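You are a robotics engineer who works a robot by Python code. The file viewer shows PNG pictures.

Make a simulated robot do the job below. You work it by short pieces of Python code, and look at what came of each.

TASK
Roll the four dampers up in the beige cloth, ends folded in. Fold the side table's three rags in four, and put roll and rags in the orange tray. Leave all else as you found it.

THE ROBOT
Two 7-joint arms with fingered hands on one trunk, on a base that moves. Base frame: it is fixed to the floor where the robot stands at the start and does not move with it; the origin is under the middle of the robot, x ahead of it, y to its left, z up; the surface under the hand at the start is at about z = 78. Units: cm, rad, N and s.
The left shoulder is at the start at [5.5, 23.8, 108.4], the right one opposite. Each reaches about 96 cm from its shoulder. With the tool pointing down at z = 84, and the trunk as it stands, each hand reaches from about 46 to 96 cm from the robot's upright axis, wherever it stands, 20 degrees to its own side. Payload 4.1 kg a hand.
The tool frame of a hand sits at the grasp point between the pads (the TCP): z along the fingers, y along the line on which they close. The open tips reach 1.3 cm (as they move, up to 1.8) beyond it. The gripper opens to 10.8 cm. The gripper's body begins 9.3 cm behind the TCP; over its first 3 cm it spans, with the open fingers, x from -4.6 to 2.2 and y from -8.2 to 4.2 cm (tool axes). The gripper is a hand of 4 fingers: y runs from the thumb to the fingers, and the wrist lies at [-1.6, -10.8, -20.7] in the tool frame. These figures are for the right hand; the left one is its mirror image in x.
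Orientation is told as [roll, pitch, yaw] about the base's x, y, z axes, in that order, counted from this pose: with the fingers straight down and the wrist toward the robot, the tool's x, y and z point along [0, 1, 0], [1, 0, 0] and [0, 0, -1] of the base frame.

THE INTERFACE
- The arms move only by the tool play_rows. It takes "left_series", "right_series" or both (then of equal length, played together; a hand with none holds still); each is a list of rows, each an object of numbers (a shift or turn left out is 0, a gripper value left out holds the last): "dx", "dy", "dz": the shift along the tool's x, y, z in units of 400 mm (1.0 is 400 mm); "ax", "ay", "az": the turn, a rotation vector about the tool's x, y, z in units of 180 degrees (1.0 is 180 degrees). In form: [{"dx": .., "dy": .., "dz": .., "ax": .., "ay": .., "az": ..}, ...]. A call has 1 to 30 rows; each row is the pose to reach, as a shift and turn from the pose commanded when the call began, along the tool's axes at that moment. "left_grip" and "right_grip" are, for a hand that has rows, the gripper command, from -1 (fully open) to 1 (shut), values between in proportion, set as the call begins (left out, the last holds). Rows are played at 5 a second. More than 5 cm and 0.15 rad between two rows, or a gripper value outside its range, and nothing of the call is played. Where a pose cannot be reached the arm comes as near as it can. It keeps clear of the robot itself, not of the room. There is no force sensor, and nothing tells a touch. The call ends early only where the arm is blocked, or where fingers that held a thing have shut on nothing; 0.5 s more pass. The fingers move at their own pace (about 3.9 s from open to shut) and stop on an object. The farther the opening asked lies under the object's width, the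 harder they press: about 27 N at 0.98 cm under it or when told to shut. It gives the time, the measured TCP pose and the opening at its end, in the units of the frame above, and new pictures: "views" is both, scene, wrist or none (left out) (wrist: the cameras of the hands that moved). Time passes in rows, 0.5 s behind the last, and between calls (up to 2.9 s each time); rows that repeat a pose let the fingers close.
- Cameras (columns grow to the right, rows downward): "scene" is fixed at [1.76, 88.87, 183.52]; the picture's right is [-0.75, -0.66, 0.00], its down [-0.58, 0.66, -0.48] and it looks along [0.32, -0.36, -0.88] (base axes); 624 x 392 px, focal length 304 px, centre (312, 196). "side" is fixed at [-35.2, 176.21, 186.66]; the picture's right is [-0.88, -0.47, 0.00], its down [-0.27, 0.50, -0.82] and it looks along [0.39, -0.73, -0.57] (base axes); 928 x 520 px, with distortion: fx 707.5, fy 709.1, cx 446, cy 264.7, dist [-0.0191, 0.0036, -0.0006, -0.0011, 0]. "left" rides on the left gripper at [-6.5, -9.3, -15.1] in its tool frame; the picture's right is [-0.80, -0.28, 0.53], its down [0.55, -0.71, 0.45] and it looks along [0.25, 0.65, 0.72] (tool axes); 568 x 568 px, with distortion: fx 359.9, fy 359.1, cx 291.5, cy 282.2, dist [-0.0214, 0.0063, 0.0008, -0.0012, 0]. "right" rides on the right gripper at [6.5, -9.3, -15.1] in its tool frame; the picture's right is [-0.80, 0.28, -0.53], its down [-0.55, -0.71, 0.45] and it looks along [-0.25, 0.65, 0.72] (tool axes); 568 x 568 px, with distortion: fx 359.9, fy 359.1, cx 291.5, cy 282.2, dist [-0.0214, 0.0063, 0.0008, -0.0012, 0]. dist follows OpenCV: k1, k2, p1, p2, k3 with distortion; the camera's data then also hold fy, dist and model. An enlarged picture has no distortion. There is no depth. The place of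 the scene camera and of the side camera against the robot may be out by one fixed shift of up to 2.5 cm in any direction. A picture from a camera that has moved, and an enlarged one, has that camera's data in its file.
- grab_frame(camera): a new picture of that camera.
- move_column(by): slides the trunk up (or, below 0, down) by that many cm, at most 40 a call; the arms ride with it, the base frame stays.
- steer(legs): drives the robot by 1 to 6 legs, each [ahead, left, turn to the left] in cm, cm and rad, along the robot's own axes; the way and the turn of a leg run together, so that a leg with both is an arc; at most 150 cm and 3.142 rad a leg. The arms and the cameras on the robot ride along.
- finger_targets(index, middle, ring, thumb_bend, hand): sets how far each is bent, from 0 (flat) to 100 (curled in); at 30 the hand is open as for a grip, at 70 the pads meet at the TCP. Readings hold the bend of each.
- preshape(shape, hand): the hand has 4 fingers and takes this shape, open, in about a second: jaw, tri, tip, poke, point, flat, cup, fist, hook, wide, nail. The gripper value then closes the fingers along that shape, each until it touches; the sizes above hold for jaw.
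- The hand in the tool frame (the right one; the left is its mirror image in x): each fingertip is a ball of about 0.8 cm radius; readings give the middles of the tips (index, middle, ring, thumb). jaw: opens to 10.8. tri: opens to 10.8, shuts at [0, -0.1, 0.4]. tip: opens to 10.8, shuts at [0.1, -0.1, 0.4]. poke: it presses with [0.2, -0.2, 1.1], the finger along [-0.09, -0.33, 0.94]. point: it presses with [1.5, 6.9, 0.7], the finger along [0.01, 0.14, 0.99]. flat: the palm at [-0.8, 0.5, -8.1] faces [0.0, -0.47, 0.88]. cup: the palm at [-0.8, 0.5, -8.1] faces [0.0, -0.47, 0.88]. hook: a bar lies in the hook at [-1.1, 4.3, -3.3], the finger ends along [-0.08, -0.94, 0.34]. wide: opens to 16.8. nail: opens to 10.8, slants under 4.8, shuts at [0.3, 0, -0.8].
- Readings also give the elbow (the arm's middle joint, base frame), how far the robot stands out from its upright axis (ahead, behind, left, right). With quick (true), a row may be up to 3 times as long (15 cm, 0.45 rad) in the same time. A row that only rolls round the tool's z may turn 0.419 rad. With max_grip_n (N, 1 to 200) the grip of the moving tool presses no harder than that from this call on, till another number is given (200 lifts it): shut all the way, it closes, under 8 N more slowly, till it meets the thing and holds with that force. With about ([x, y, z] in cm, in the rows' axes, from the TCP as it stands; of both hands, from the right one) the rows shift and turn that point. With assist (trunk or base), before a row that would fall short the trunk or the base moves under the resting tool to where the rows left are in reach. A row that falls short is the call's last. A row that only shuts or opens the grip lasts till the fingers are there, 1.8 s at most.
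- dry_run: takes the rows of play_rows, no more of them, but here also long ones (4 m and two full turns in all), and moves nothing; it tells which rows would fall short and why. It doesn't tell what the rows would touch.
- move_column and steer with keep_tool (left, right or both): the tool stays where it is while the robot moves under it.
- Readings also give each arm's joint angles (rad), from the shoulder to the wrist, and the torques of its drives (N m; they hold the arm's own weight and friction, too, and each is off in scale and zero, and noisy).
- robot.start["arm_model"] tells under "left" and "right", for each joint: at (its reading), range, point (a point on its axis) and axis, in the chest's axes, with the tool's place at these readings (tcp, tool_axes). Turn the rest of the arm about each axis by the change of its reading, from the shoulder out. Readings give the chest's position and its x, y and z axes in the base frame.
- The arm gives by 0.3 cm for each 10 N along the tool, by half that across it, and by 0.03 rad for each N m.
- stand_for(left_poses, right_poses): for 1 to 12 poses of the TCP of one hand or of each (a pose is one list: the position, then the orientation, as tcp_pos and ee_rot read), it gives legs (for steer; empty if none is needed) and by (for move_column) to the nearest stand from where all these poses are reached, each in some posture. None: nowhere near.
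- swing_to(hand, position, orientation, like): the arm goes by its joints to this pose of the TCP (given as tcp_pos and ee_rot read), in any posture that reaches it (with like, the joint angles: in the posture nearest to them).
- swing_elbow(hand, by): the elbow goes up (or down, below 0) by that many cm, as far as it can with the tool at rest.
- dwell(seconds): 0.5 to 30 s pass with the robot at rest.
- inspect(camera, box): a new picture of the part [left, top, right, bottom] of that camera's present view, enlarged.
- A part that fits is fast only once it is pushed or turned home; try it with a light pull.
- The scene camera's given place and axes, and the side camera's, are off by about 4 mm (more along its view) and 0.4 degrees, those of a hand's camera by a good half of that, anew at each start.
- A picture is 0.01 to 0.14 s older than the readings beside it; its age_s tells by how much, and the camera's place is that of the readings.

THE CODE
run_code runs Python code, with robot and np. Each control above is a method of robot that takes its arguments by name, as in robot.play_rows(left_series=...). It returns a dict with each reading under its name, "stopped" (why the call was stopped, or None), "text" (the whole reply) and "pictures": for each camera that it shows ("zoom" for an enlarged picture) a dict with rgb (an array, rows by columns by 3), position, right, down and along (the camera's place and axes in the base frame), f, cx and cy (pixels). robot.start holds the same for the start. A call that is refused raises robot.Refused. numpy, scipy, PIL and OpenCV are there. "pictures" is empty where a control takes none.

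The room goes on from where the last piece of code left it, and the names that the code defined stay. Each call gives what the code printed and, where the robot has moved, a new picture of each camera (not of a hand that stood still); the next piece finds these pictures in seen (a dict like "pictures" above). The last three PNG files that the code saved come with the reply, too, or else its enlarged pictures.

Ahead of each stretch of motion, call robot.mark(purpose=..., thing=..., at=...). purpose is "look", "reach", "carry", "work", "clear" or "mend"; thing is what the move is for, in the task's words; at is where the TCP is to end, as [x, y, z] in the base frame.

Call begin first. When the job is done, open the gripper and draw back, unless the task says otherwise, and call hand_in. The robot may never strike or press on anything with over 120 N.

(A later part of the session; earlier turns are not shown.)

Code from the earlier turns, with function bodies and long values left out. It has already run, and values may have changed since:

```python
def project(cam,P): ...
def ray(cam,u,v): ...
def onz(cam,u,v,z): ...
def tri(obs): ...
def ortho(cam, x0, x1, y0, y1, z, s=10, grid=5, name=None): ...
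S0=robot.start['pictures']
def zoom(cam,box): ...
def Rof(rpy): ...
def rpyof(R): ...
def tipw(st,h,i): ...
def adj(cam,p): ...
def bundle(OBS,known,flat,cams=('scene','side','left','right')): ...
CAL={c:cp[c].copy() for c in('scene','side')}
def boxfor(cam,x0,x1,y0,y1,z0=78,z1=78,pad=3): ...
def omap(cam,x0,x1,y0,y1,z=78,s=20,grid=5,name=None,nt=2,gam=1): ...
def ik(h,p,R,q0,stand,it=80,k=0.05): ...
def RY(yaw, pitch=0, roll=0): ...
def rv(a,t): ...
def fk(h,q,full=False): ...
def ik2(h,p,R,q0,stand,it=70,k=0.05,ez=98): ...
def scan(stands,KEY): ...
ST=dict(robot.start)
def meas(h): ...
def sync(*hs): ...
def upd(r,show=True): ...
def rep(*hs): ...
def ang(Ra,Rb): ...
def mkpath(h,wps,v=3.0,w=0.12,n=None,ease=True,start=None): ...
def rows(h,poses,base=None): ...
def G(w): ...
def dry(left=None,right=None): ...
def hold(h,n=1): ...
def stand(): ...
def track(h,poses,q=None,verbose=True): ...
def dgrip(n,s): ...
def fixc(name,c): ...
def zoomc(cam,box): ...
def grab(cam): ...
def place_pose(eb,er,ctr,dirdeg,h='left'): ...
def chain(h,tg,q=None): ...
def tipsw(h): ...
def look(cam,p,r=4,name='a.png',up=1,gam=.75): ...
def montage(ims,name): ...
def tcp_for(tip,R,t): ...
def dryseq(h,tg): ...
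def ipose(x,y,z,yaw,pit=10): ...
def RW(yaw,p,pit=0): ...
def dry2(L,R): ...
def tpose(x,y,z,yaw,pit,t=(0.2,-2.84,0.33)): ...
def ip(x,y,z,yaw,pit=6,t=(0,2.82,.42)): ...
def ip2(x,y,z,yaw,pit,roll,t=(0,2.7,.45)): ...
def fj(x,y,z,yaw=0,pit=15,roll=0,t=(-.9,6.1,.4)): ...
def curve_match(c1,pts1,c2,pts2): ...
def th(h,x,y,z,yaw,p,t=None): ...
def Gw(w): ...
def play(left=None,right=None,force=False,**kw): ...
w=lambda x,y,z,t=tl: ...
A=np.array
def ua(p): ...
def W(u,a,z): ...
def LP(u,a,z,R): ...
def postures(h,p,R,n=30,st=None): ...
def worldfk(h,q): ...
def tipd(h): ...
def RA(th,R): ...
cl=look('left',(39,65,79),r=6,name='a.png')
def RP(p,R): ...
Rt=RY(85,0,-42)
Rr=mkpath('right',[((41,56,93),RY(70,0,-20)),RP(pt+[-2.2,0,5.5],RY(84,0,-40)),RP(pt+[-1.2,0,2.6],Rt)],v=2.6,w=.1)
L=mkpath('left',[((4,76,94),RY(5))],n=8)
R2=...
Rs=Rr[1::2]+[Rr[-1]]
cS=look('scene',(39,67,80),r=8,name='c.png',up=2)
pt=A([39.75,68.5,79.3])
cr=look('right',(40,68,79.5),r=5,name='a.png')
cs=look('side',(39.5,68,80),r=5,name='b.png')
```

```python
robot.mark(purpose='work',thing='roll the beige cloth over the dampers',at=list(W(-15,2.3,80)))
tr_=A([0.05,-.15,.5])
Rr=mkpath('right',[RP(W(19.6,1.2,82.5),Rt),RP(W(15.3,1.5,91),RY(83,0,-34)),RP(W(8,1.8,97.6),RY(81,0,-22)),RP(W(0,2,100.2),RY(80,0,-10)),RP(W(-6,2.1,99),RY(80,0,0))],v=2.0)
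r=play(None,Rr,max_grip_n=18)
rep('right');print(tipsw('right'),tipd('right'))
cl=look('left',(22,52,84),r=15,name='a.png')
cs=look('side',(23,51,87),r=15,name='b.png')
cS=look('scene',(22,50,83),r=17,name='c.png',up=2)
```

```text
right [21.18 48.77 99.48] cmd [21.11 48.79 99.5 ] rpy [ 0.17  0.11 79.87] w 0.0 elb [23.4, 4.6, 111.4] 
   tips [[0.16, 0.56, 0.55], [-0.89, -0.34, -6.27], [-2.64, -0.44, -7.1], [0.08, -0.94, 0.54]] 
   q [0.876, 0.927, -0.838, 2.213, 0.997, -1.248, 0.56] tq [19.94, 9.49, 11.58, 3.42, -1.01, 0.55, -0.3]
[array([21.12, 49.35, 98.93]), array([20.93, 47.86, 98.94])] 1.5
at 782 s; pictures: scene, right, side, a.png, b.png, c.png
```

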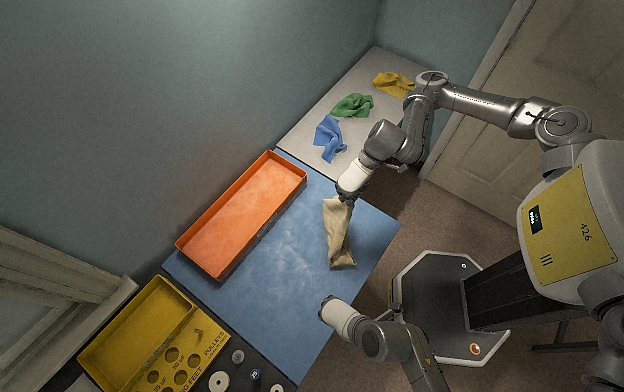

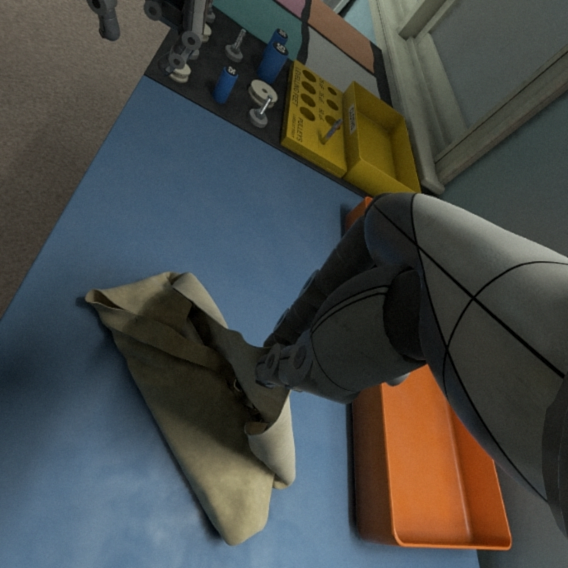

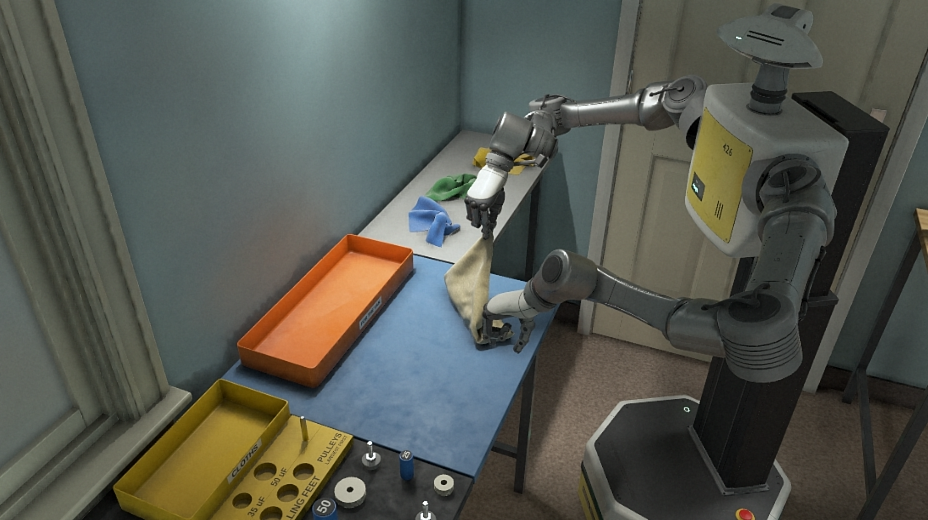

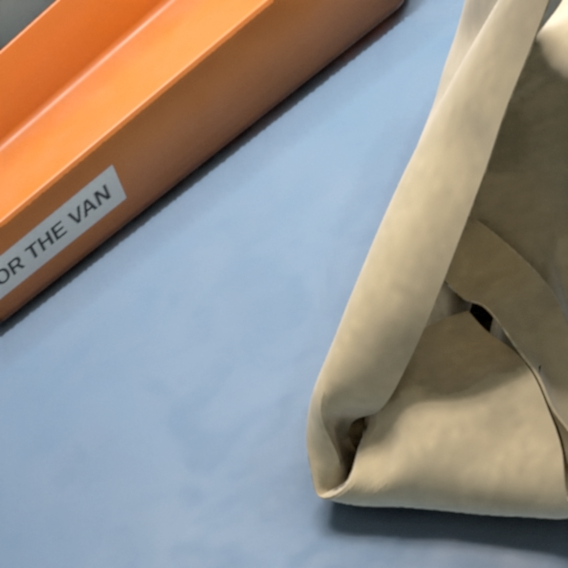

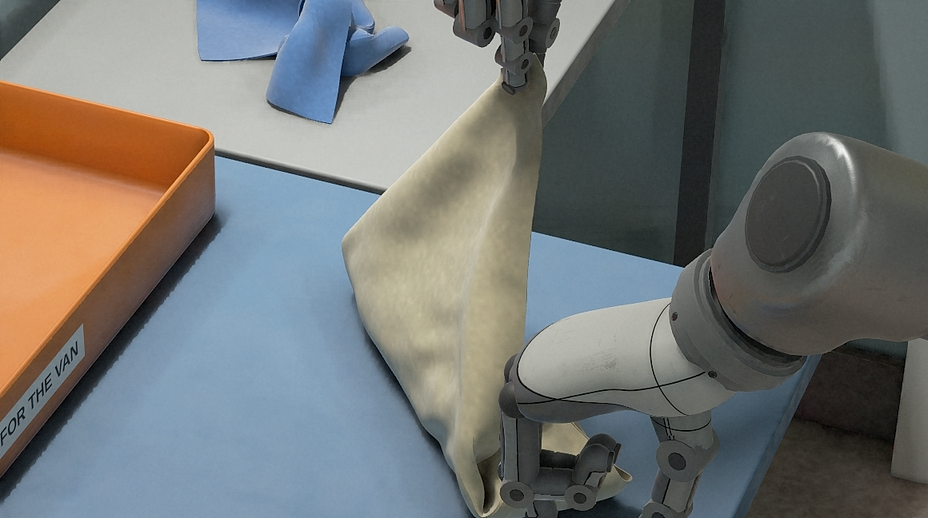

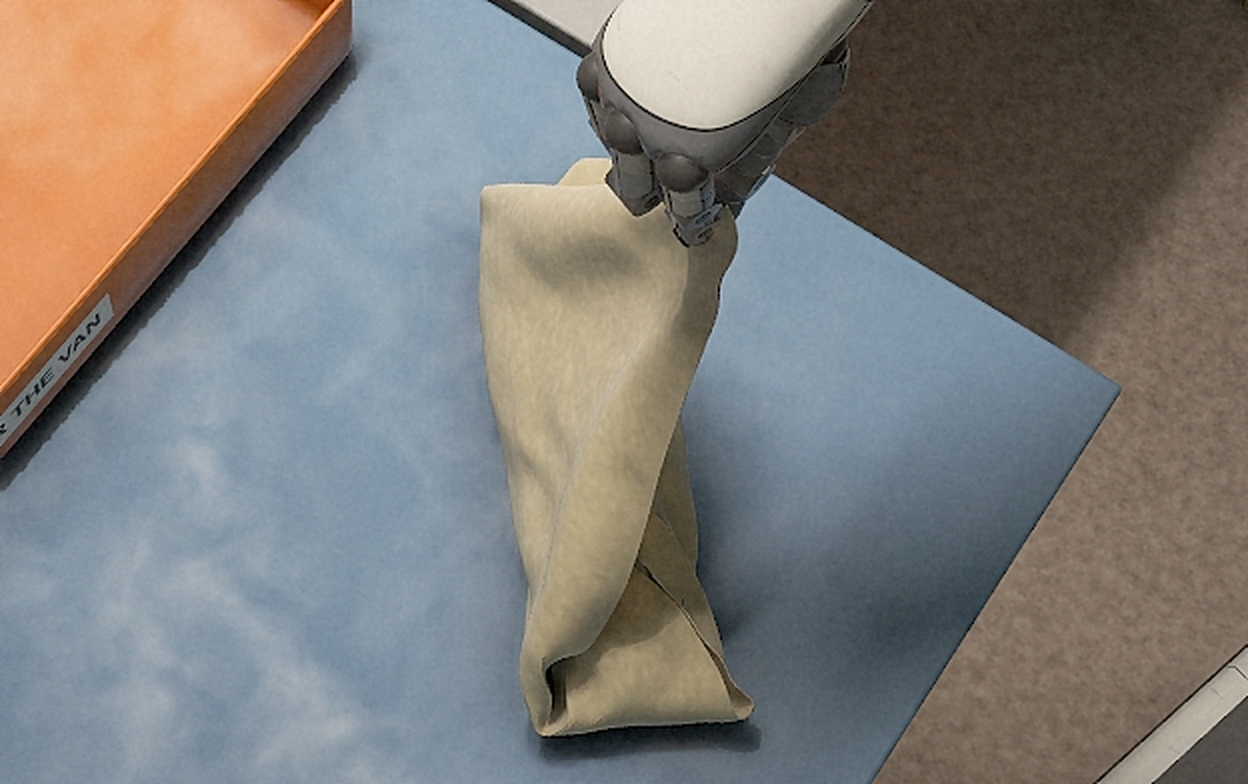

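```python
R1=mkpath('right',[RP(W(-8.5,2.0,97.6),RY(35,8,0))],w=.1)
R2=mkpath('right',[RP(W(-14,2,93.5),RY(38,18)),RP(W(-18,2,86),RY(42,22)),RP(W(-15,2.3,79.5),RY(45,22))],start=R1[-1],n=12)
print(len(R1),dry2(hold('left',len(R1)+12),R1+R2))
r=play(None,R1)
rep('right');print(tipsw('right'),tipd('right'))
cl=look('left',(20,52,84),r=15,name='a.png')
cs=look('side',(22,50,87),r=15,name='b.png')
cS=look('scene',(22,50,83),r=17,name='c.png',up=2)
```

```text
10 every row is in reach
right [19.77 46.69 98.08] cmd [19.71 46.76 98.07] rpy [-0.17  7.91 35.12] w 0.0 elb [22.7, 9.7, 108.5] 
   tips [[0.24, 0.61, 0.5], [-0.89, -0.34, -6.27], [-2.64, -0.44, -7.1], [0.16, -0.8, 0.4]] 
   q [0.892, 0.773, -0.902, 2.276, 0.75, -1.799, 1.37] tq [19.99, 7.61, 9.93, 4.4, -1.2, 0.13, -0.32]
[array([20.07, 47.19, 97.5 ]), array([18.99, 46.33, 97.79])] 1.42
at 787 s; pictures: scene, right, side, a.png, b.png, c.png
```

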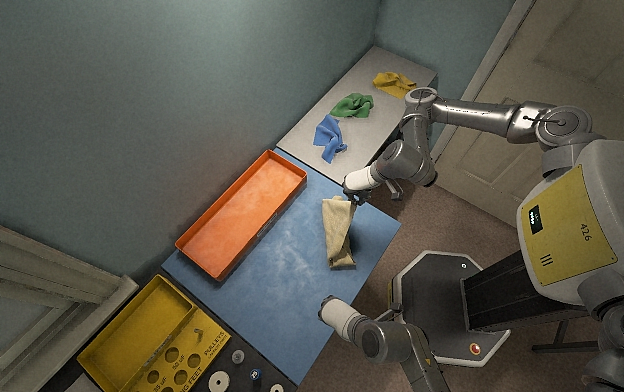

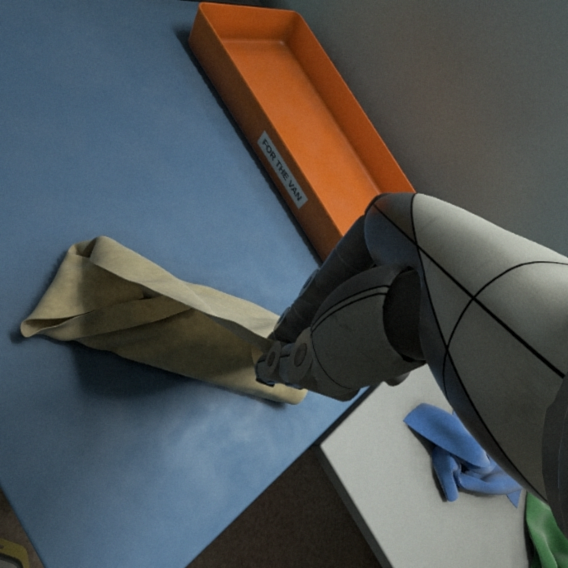

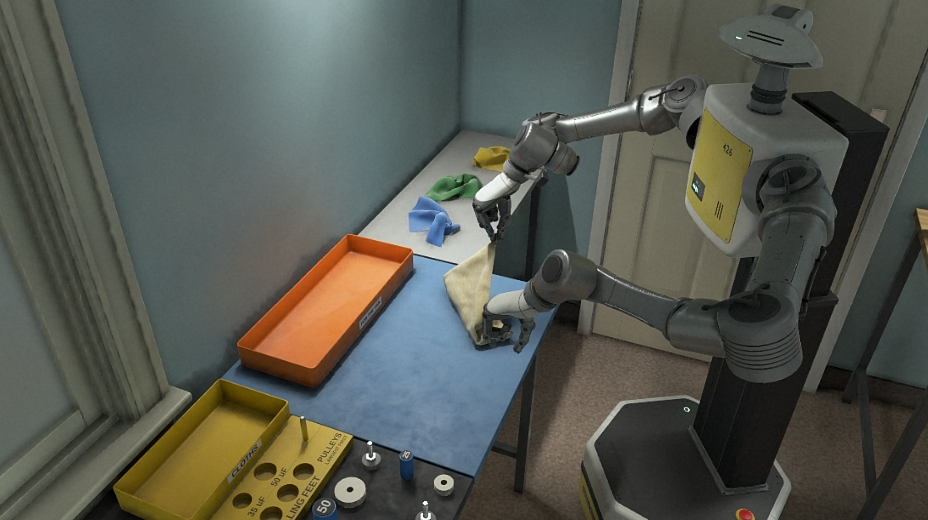

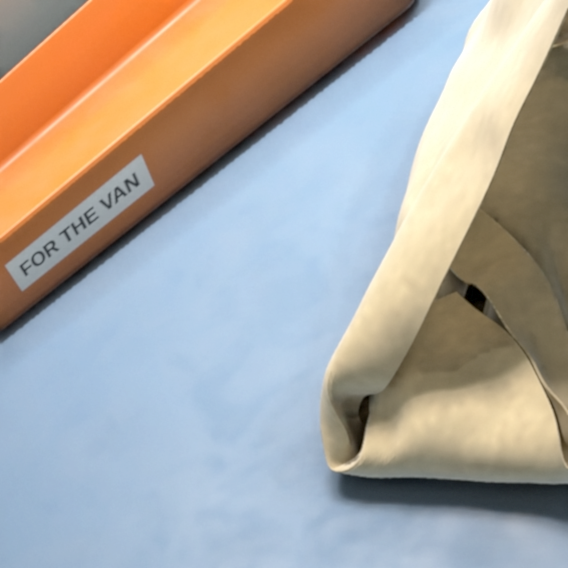

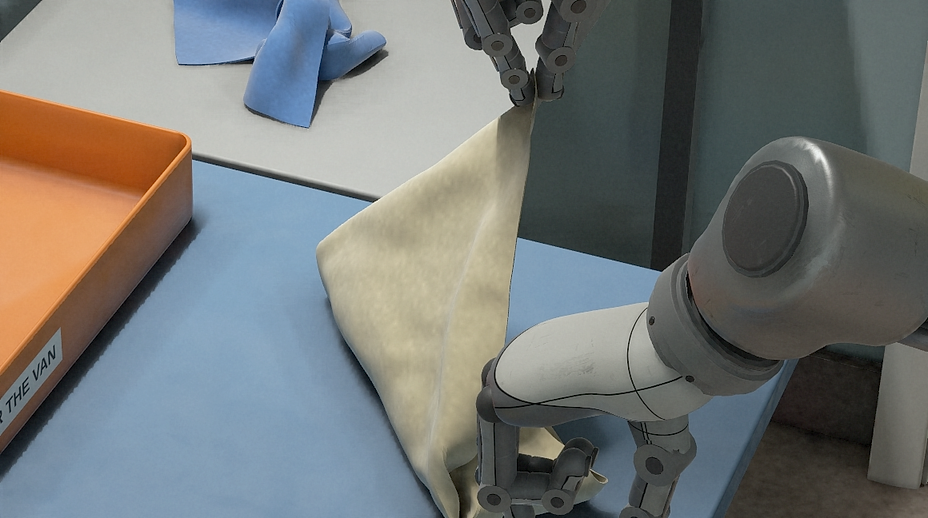

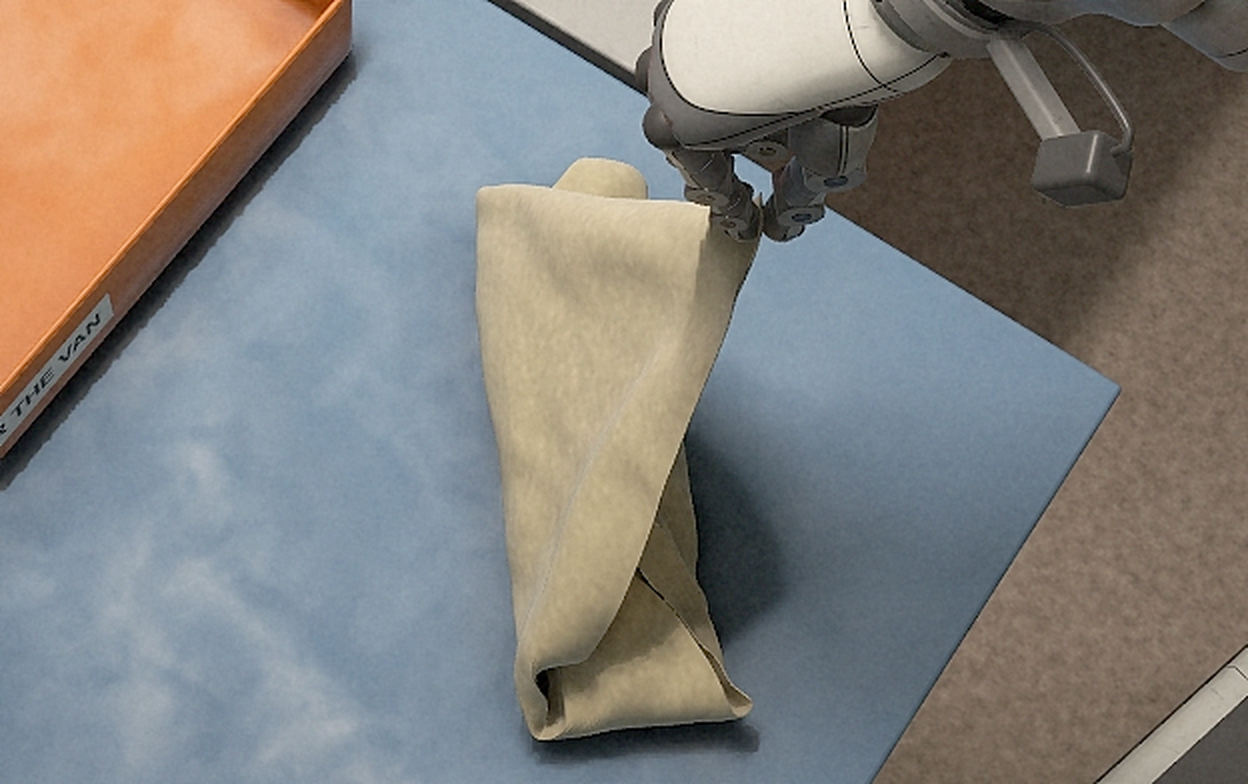

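```python
for p in [(480,290),(500,470),(512,600)]:
    print(p,[ua(onz(cS,p[0]/2,p[1]/2,z)) for z in (79,81,83)])
R2=mkpath('right',[RP(W(-13.8,2.6,93.6),RY(38,14)),RP(W(-17.6,3.0,86.8),RY(42,16)),RP(W(-17.9,3.2,82.5),RY(45,14))],v=1.8)
print(len(R2),dry2(hold('left',len(R2)),R2))
r=play(None,R2)
rep('right');print(tipsw('right'),tipd('right'))
cl=look('left',(20,50,81),r=15,name='a.png')
cr=look('right',(21,50,81),r=15,name='b.png')
cS=look('scene',(21,49,81),r=17,name='c.png',up=2)
```

```text
(480, 290) [array([ 0.75, -5.58]), array([ 0.97, -4.66]), array([ 1.19, -3.73])]
(500, 470) [array([1.34, 3.33]), array([1.55, 4.08]), array([1.75, 4.84])]
(512, 600) [array([1.85, 9.34]), array([2.04, 9.98]), array([ 2.24, 10.62])]
13 every row is in reach
right [12.8  40.35 82.88] cmd [12.76 40.4  82.95] rpy [-0.17 14.21 44.81] w 0.0 elb [17.7, 2.3, 101.2] 
   tips [[0.24, 0.61, 0.5], [-0.89, -0.34, -6.27], [-2.64, -0.44, -7.1], [0.16, -0.8, 0.4]] 
   q [0.597, 0.808, -1.103, 2.313, 0.503, -1.578, 1.253] tq [15.22, 7.61, 9.37, 6.8, -1.23, 0.13, -0.31]
[array([12.96, 40.85, 82.24]), array([12.07, 39.85, 82.69])] 1.42
at 791 s; pictures: scene, right, side, a.png, b.png, c.png
```

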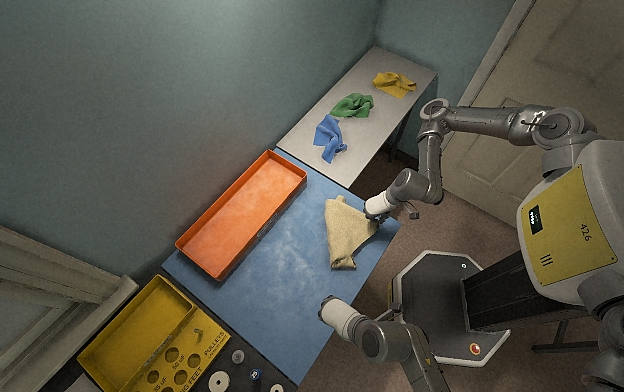

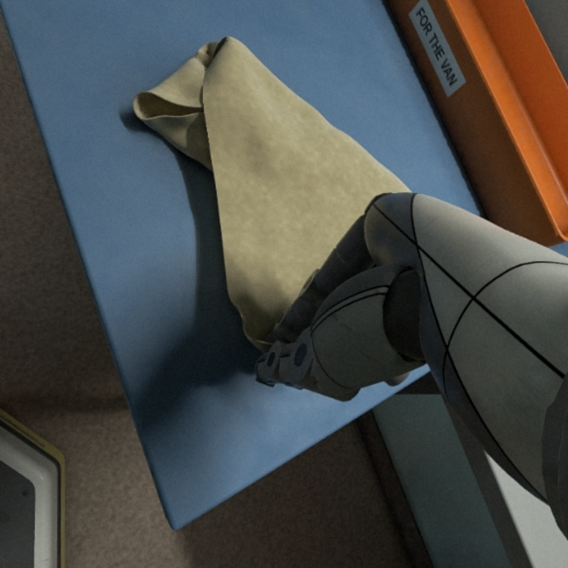

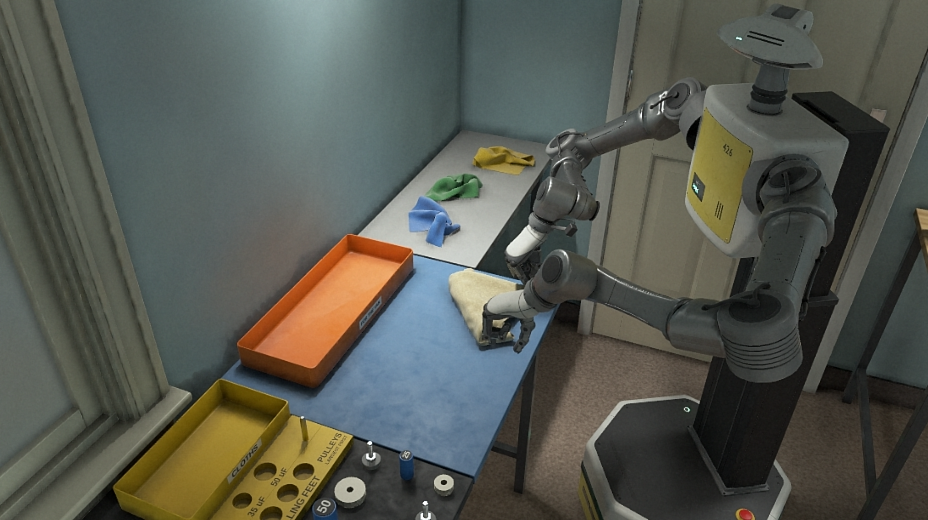

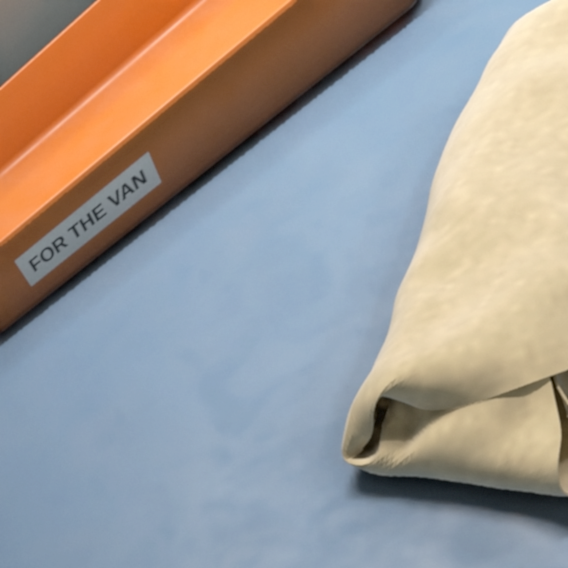

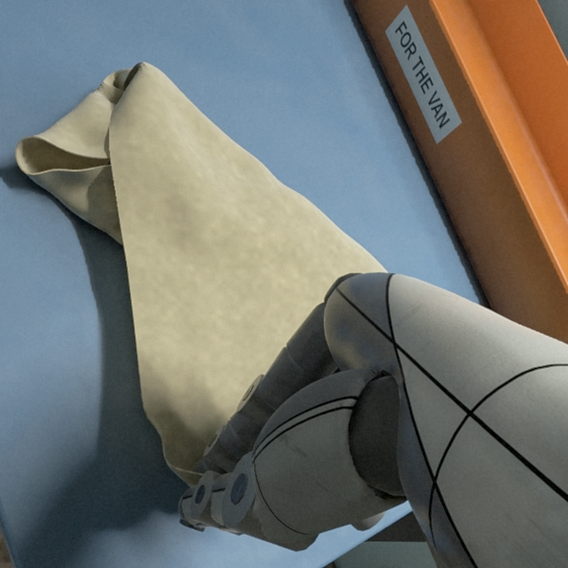

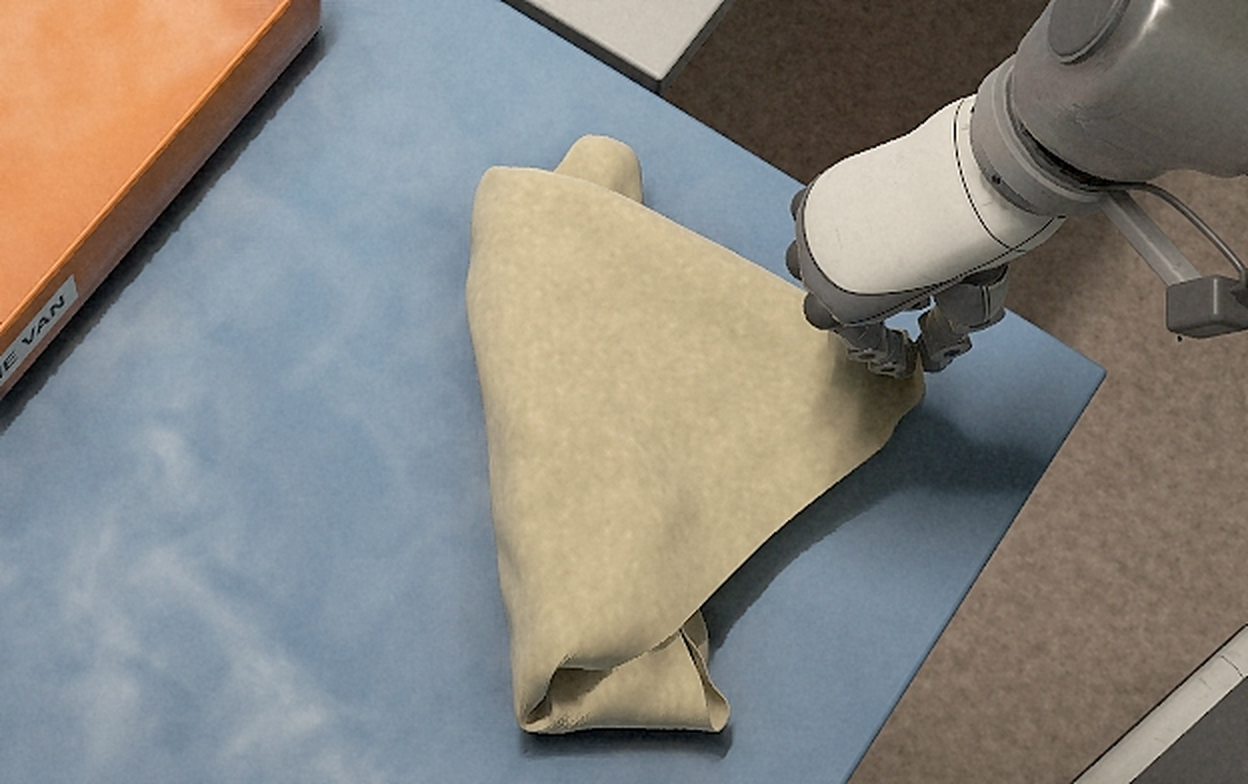

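```python
for p in [(468,290),(487,440),(500,570)]:
    print(p,[ua(onz(cS,p[0]/2,p[1]/2,z)) for z in (79,81,83)])
R2=mkpath('right',[RP(W(-19.0,3.4,81.2),RY(45,10)),RP(W(-18.6,3.5,79.7),RY(45,6))],n=6)
r=play(None,R2)
rep('right');print(tipsw('right'),tipd('right'))
cr=look('right',(19,48,80),r=15,name='b.png')
cS=look('scene',(21,49,81),r=17,name='c.png',up=2)
```

```text
(468, 290) [array([ 0.2 , -4.55]), array([ 0.43, -3.65]), array([ 0.66, -2.74])]
(487, 440) [array([0.6 , 2.72]), array([0.82, 3.49]), array([1.04, 4.26])]
(500, 570) [array([1.07, 8.66]), array([1.28, 9.31]), array([1.49, 9.96])]
right [12.1  39.99 80.11] cmd [12.04 40.01 80.18] rpy [ 0.    6.19 45.09] w 0.0 elb [15.4, -0.2, 99.2] 
   tips [[0.24, 0.61, 0.5], [-0.89, -0.34, -6.27], [-2.64, -0.44, -7.1], [0.16, -0.8, 0.4]] 
   q [0.497, 0.813, -1.185, 2.304, 0.222, -1.468, 1.279] tq [12.89, 7.48, 8.28, 7.7, -1.33, 0.19, -0.27]
[array([12.32, 40.55, 79.55]), array([11.39, 39.51, 79.8 ])] 1.42
at 793 s; pictures: scene, right, side, b.png, c.png
```

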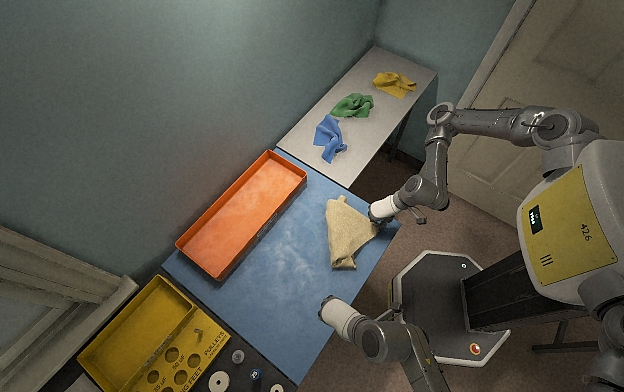

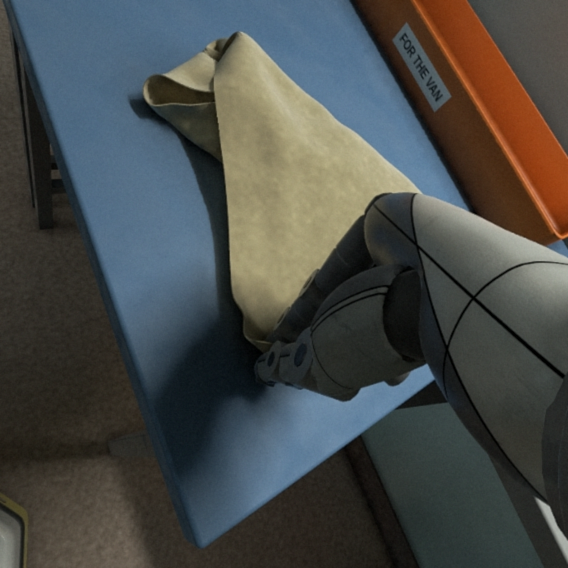

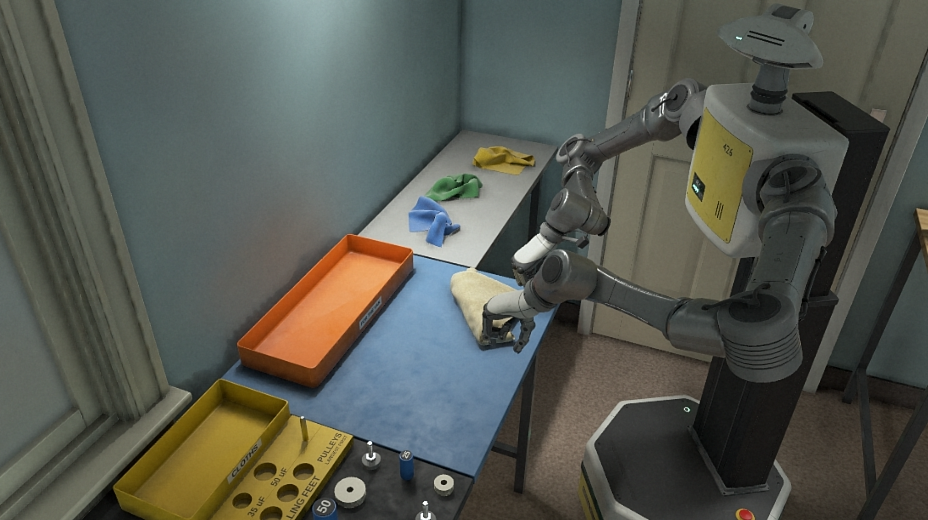

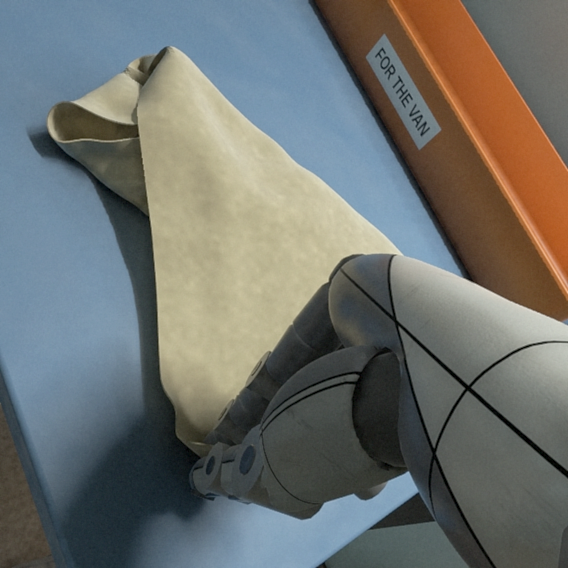

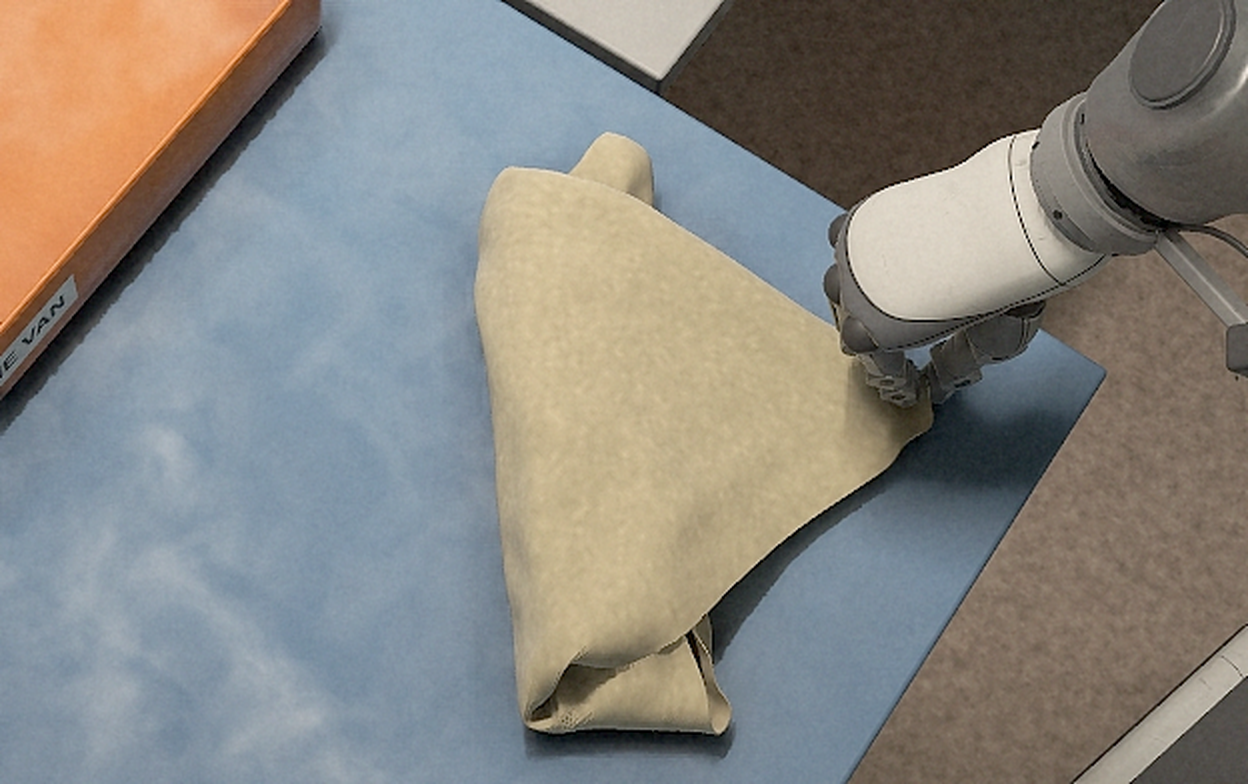

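```python
robot.mark(purpose='clear',thing='roll',at=[14,36,93])
r=play(None,hold('right',3),rw=2.6)
R2=mkpath('right',[RP(W(-19.2,3.4,83),RY(45,6)),((16,33,93),RY(40,0))],v=2.5)
r=play(None,R2)
cr=look('right',(20,50,80),r=16,name='b.png')
omap('scene',4,40,32,68,z=80,s=24,name='a.png',gam=.8)
omap('scene',30,72,-42,38,z=78.5,s=13,name='c.png',gam=.8)
```

```text
at 797 s; pictures: scene, right, side, b.png, a.png, c.png
```

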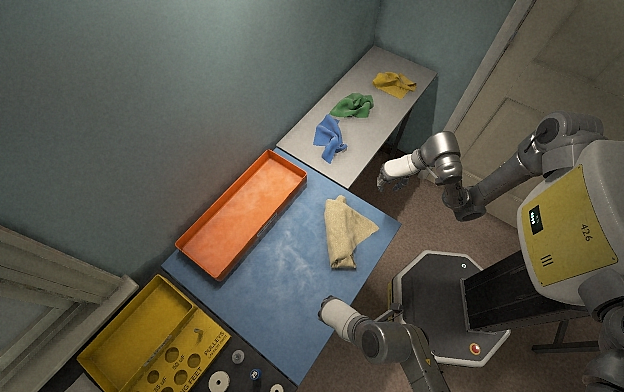

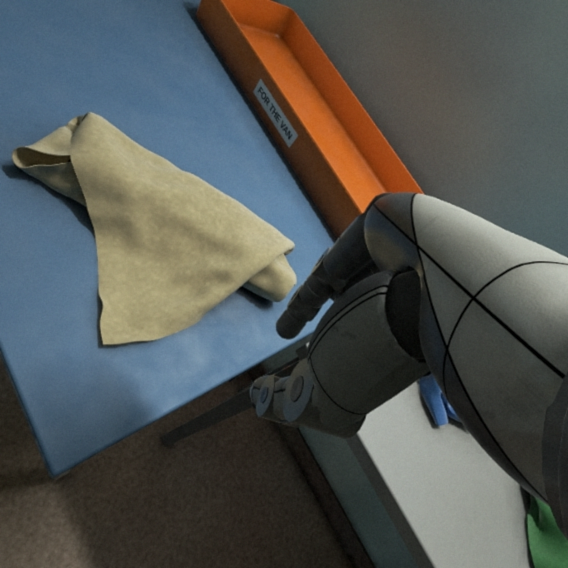

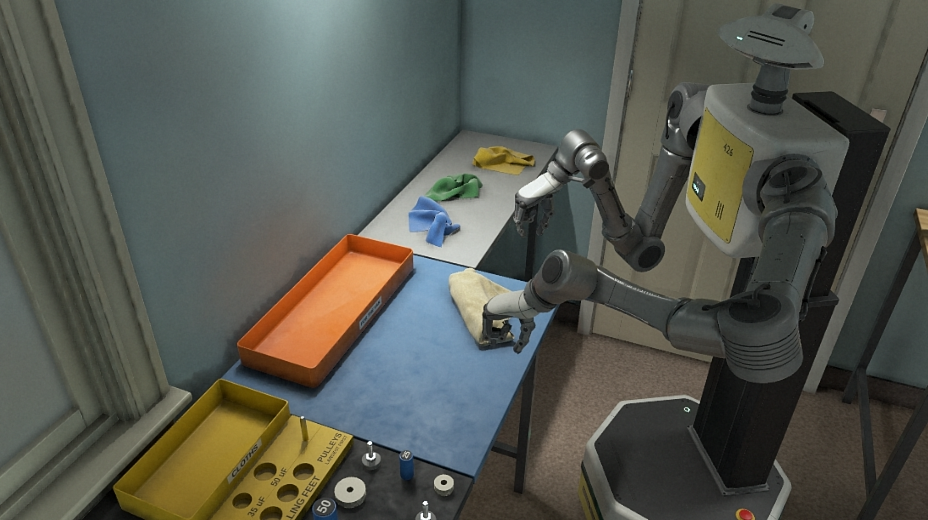

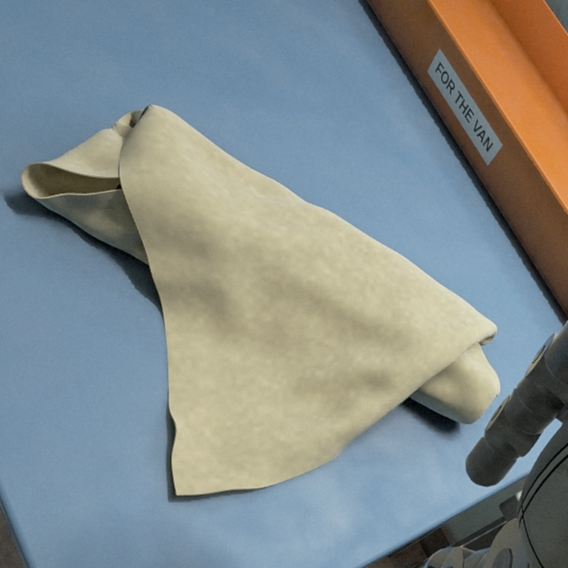

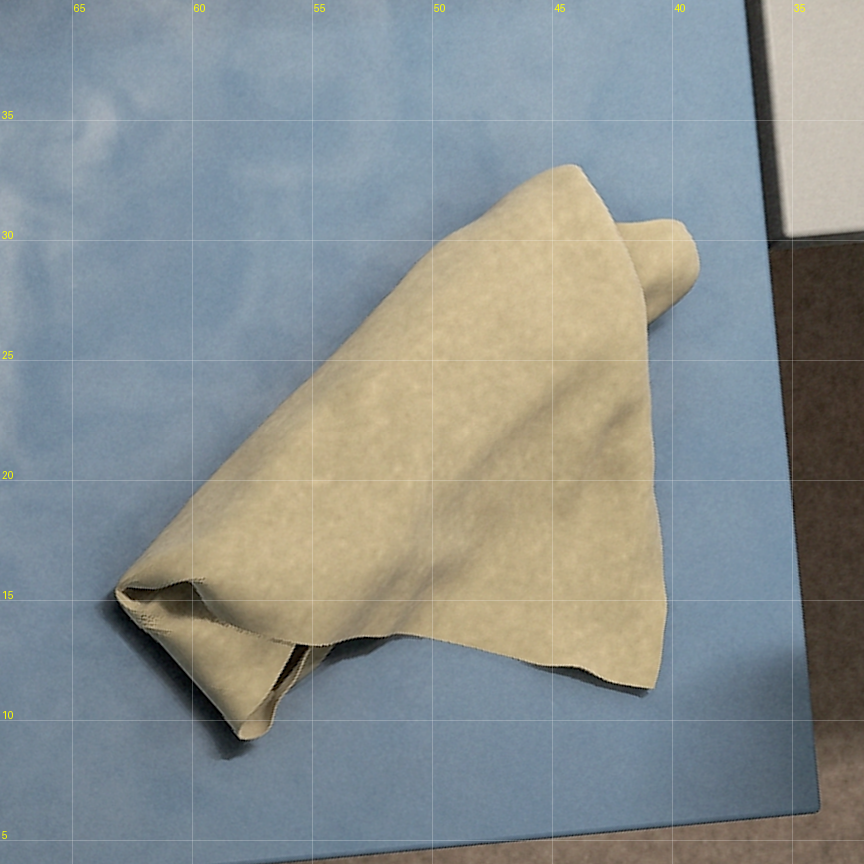

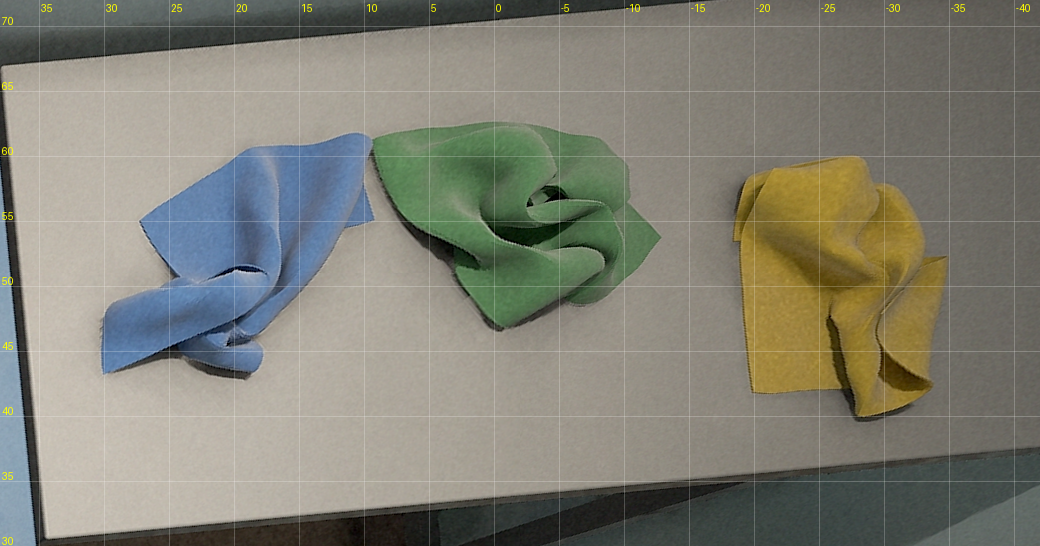

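```python
rep()
c=adj(S0['scene'],CAL['scene']); c2=adj(S0['side'],CAL['side'])
print('door foot scene',onz(c,422,176,0),onz(c,500,237,0))
print('door foot side',onz(c2,580,332,0),onz(c2,700,365,0))
print({k:v for k,v in ST.items() if 'stand' in k or 'out' in k})
```

```text
left [ 4.01 75.96 93.93] cmd [ 4. 76. 94.] rpy [-0.11 -0.29  4.93] w 3.75 elb [-39.0, 87.2, 121.6] 
   tips [[0.0, 2.54, 0.4], [0.9, -0.44, -5.11], [2.73, -0.74, -5.9], [0.18, -2.59, 0.29]] 
   q [1.08, 1.23, -1.375, 2.176, 0.782, -0.826, 0.953] tq [17.68, 8.86, 7.24, 1.32, -1.55, 0.69, -0.05]
right [15.97 33.02 92.84] cmd [16. 33. 93.] rpy [ 0.17 -0.29 39.99] w 2.73 elb [-7.6, 15.2, 85.4] 
   tips [[-0.01, 2.08, 0.36], [-0.87, -0.41, -5.13], [-2.74, -0.82, -6.04], [-0.06, -2.13, 0.31]] 
   q [0.148, -0.017, -0.197, 2.52, -0.089, -2.012, 0.098] tq [10.61, 0.95, 0.99, 6.18, -0.4, 0.76, -0.21]
door foot scene [ 19.4  -48.97   0.  ] [-42.04 -42.27   0.  ]
door foot side [ 20.73 -46.85   0.  ] [-26.79 -50.     0.  ]
{'stands out': [66.0, 29.0, 62.0, 30.0], "left joints allow a turn about the tool's z of": [3.665, -2.094], "right joints allow a turn about the tool's z of": [0.524, 0.0], 'right hand out of reach, approached as far as the arm can': 'row 10 (row 10: joint 4 at its end (1 is at the shoulder); short by 2.6 cm and 0.035 rad)'}
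at 797 s; pictures: none, as the robot has not moved
```

```python
robot.mark(purpose='reach',thing='blue rag',at=[45,31,94])
r=upd(robot.steer(legs=[[12.35,-24.1,-0.558]]))
print(r['text'][:200]);print(ST['robot x, y, heading'])
sync();rep()
cl=look('left',(52,20,79),r=16,name='a.png')
cr=look('right',(53,0,79),r=20,name='b.png')
cs=look('side',(52,20,79),r=11,name='c.png')
```

```text
t: 799.5
left_tcp_pos: [44.7, 31.24, 93.9]
left_ee_rot: [0.0, -0.004, -0.456]
left_width: 3.75
left_shape: tip
left_bend: [56.0, 93.0, 95.0, 55.0]
left_fingertips: [[0.0, 2.54, 0.4], [0.9, -0.44, -5.1
[-13.7, 6.55, 0.068]
left [44.7  31.24 93.9 ] cmd [44.7  31.24 93.9 ] rpy [  0.    -0.23 -26.13] w 3.75 elb [13.5, 63.1, 121.5] 
   tips [[0.0, 2.54, 0.4], [0.9, -0.44, -5.11], [2.73, -0.74, -5.9], [0.18, -2.59, 0.29]] 
   q [1.08, 1.229, -1.375, 2.175, 0.782, -0.826, 0.953] tq [17.22, 9.02, 7.49, 1.93, -1.68, 0.65, 0.04]
right [ 32.89 -11.73  92.77] cmd [ 32.89 -11.73  92.77] rpy [ 0.11 -0.17  9.  ] w 2.73 elb [3.4, -14.8, 85.4] 
   tips [[-0.01, 2.08, 0.36], [-0.87, -0.41, -5.13], [-2.74, -0.82, -6.04], [-0.06, -2.13, 0.31]] 
   q [0.148, -0.017, -0.197, 2.517, -0.091, -2.012, 0.098] tq [10.69, -0.31, 0.76, 7.05, -0.4, 0.62, -0.24]
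at 800 s; pictures: scene, right, left, side, a.png, b.png, c.png
```

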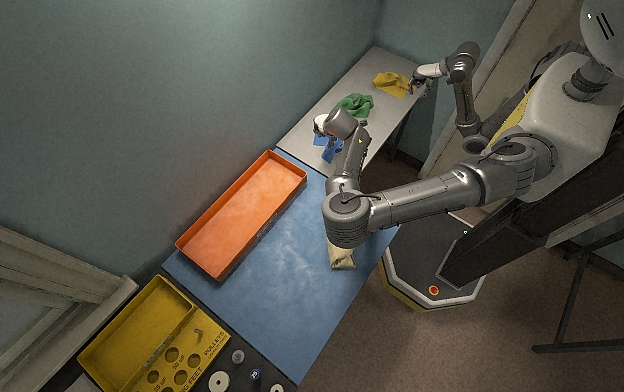

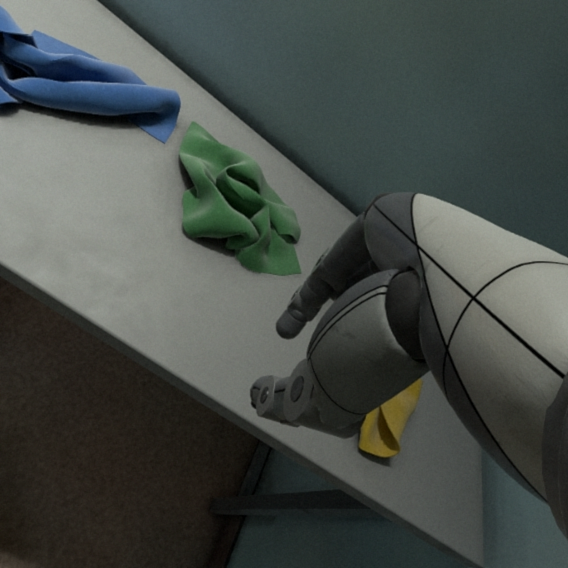

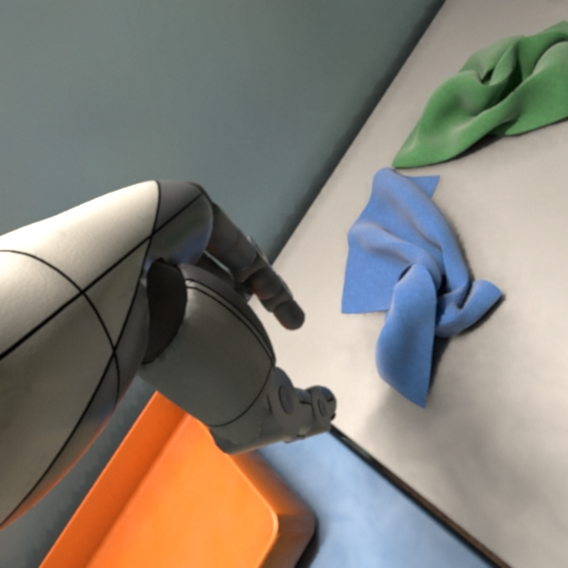

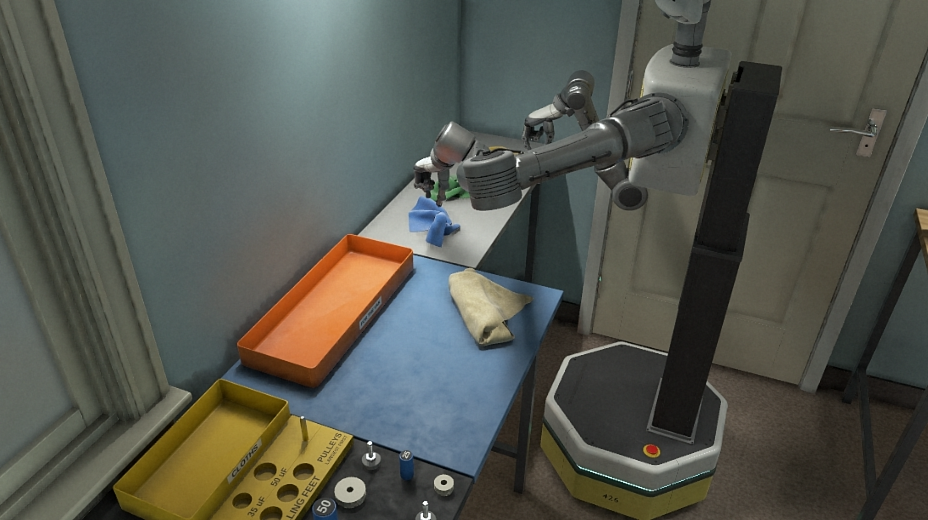

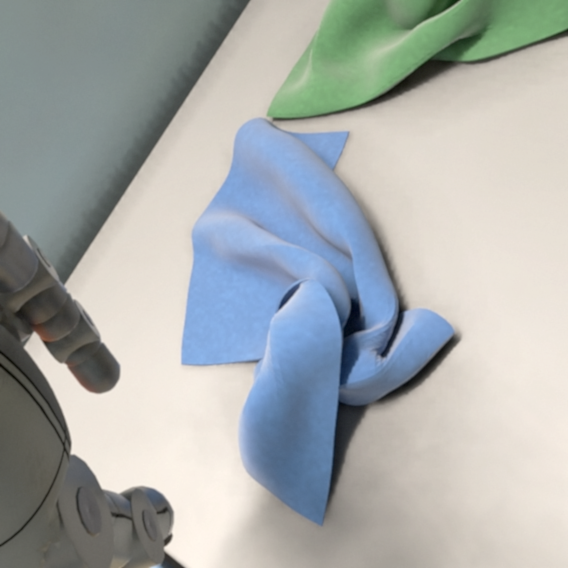

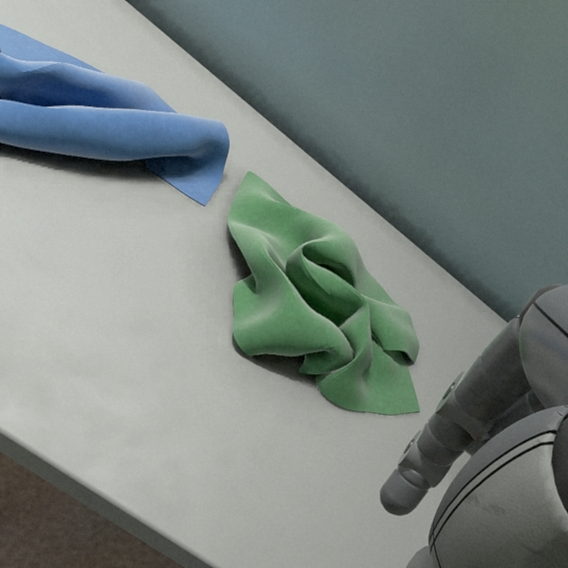

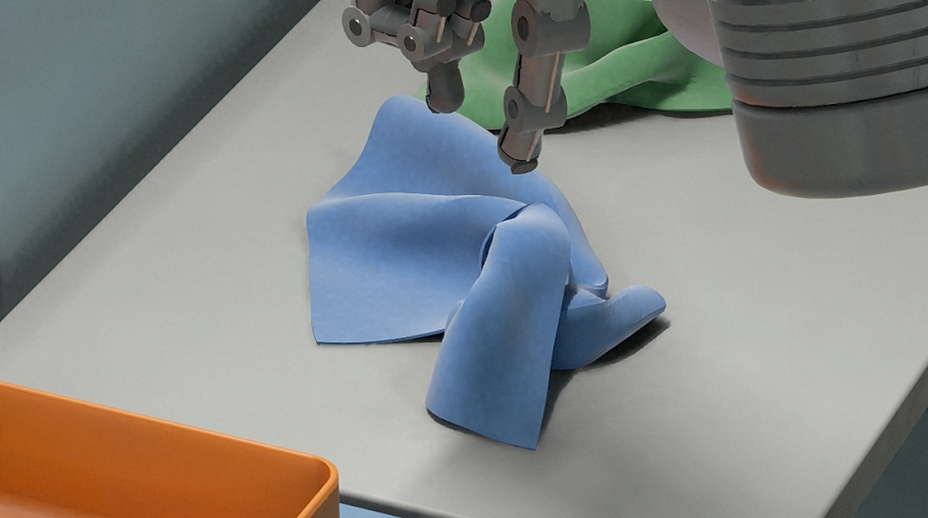

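```python
print('b1',tri([(cl,182,365),(cs,317,344)]),onz(cl,182,365,78.1))
print('b3',tri([(cl,323,526),(cs,535,449)]))
print('b2',tri([(cl,349,131),(cr,206,206)]))
for p in [(186,320),(190,280),(193,240),(220,364),(255,361)]: print(p,onz(cl,*p,78.1),onz(cl,*p,79))
curve_match(cl,[(186,320),(190,280),(193,240)],cs,[(317,344),(312,300),(309,250),(307,215)])
```

```text
b1 (array([55.19, 26.84, 77.79]), array([0.07, 0.07])) [54.9  26.86 78.1 ]
b3 (array([43.26, 29.67, 77.9 ]), array([0.12, 0.12]))
b2 (array([55.23,  8.47, 77.73]), array([0.04, 0.04]))
(186, 320) [56.65 24.32 78.1 ] [55.98 24.48 79.  ]
(190, 280) [58.3  21.89 78.1 ] [57.57 22.11 79.  ]
(193, 240) [60.13 19.31 78.1 ] [59.35 19.61 79.  ]
(220, 364) [52.77 25.6  78.1 ] [52.2  25.71 79.  ]
(255, 361) [51.02 24.41 78.1 ] [50.51 24.56 79.  ]
[56.98 24.25 77.67] [0. 0.]
[58.57 21.8  77.75] [0.01 0.01]
[60.16 19.3  78.07] [0. 0.]
at 800 s; pictures: none, as the robot has not moved
```

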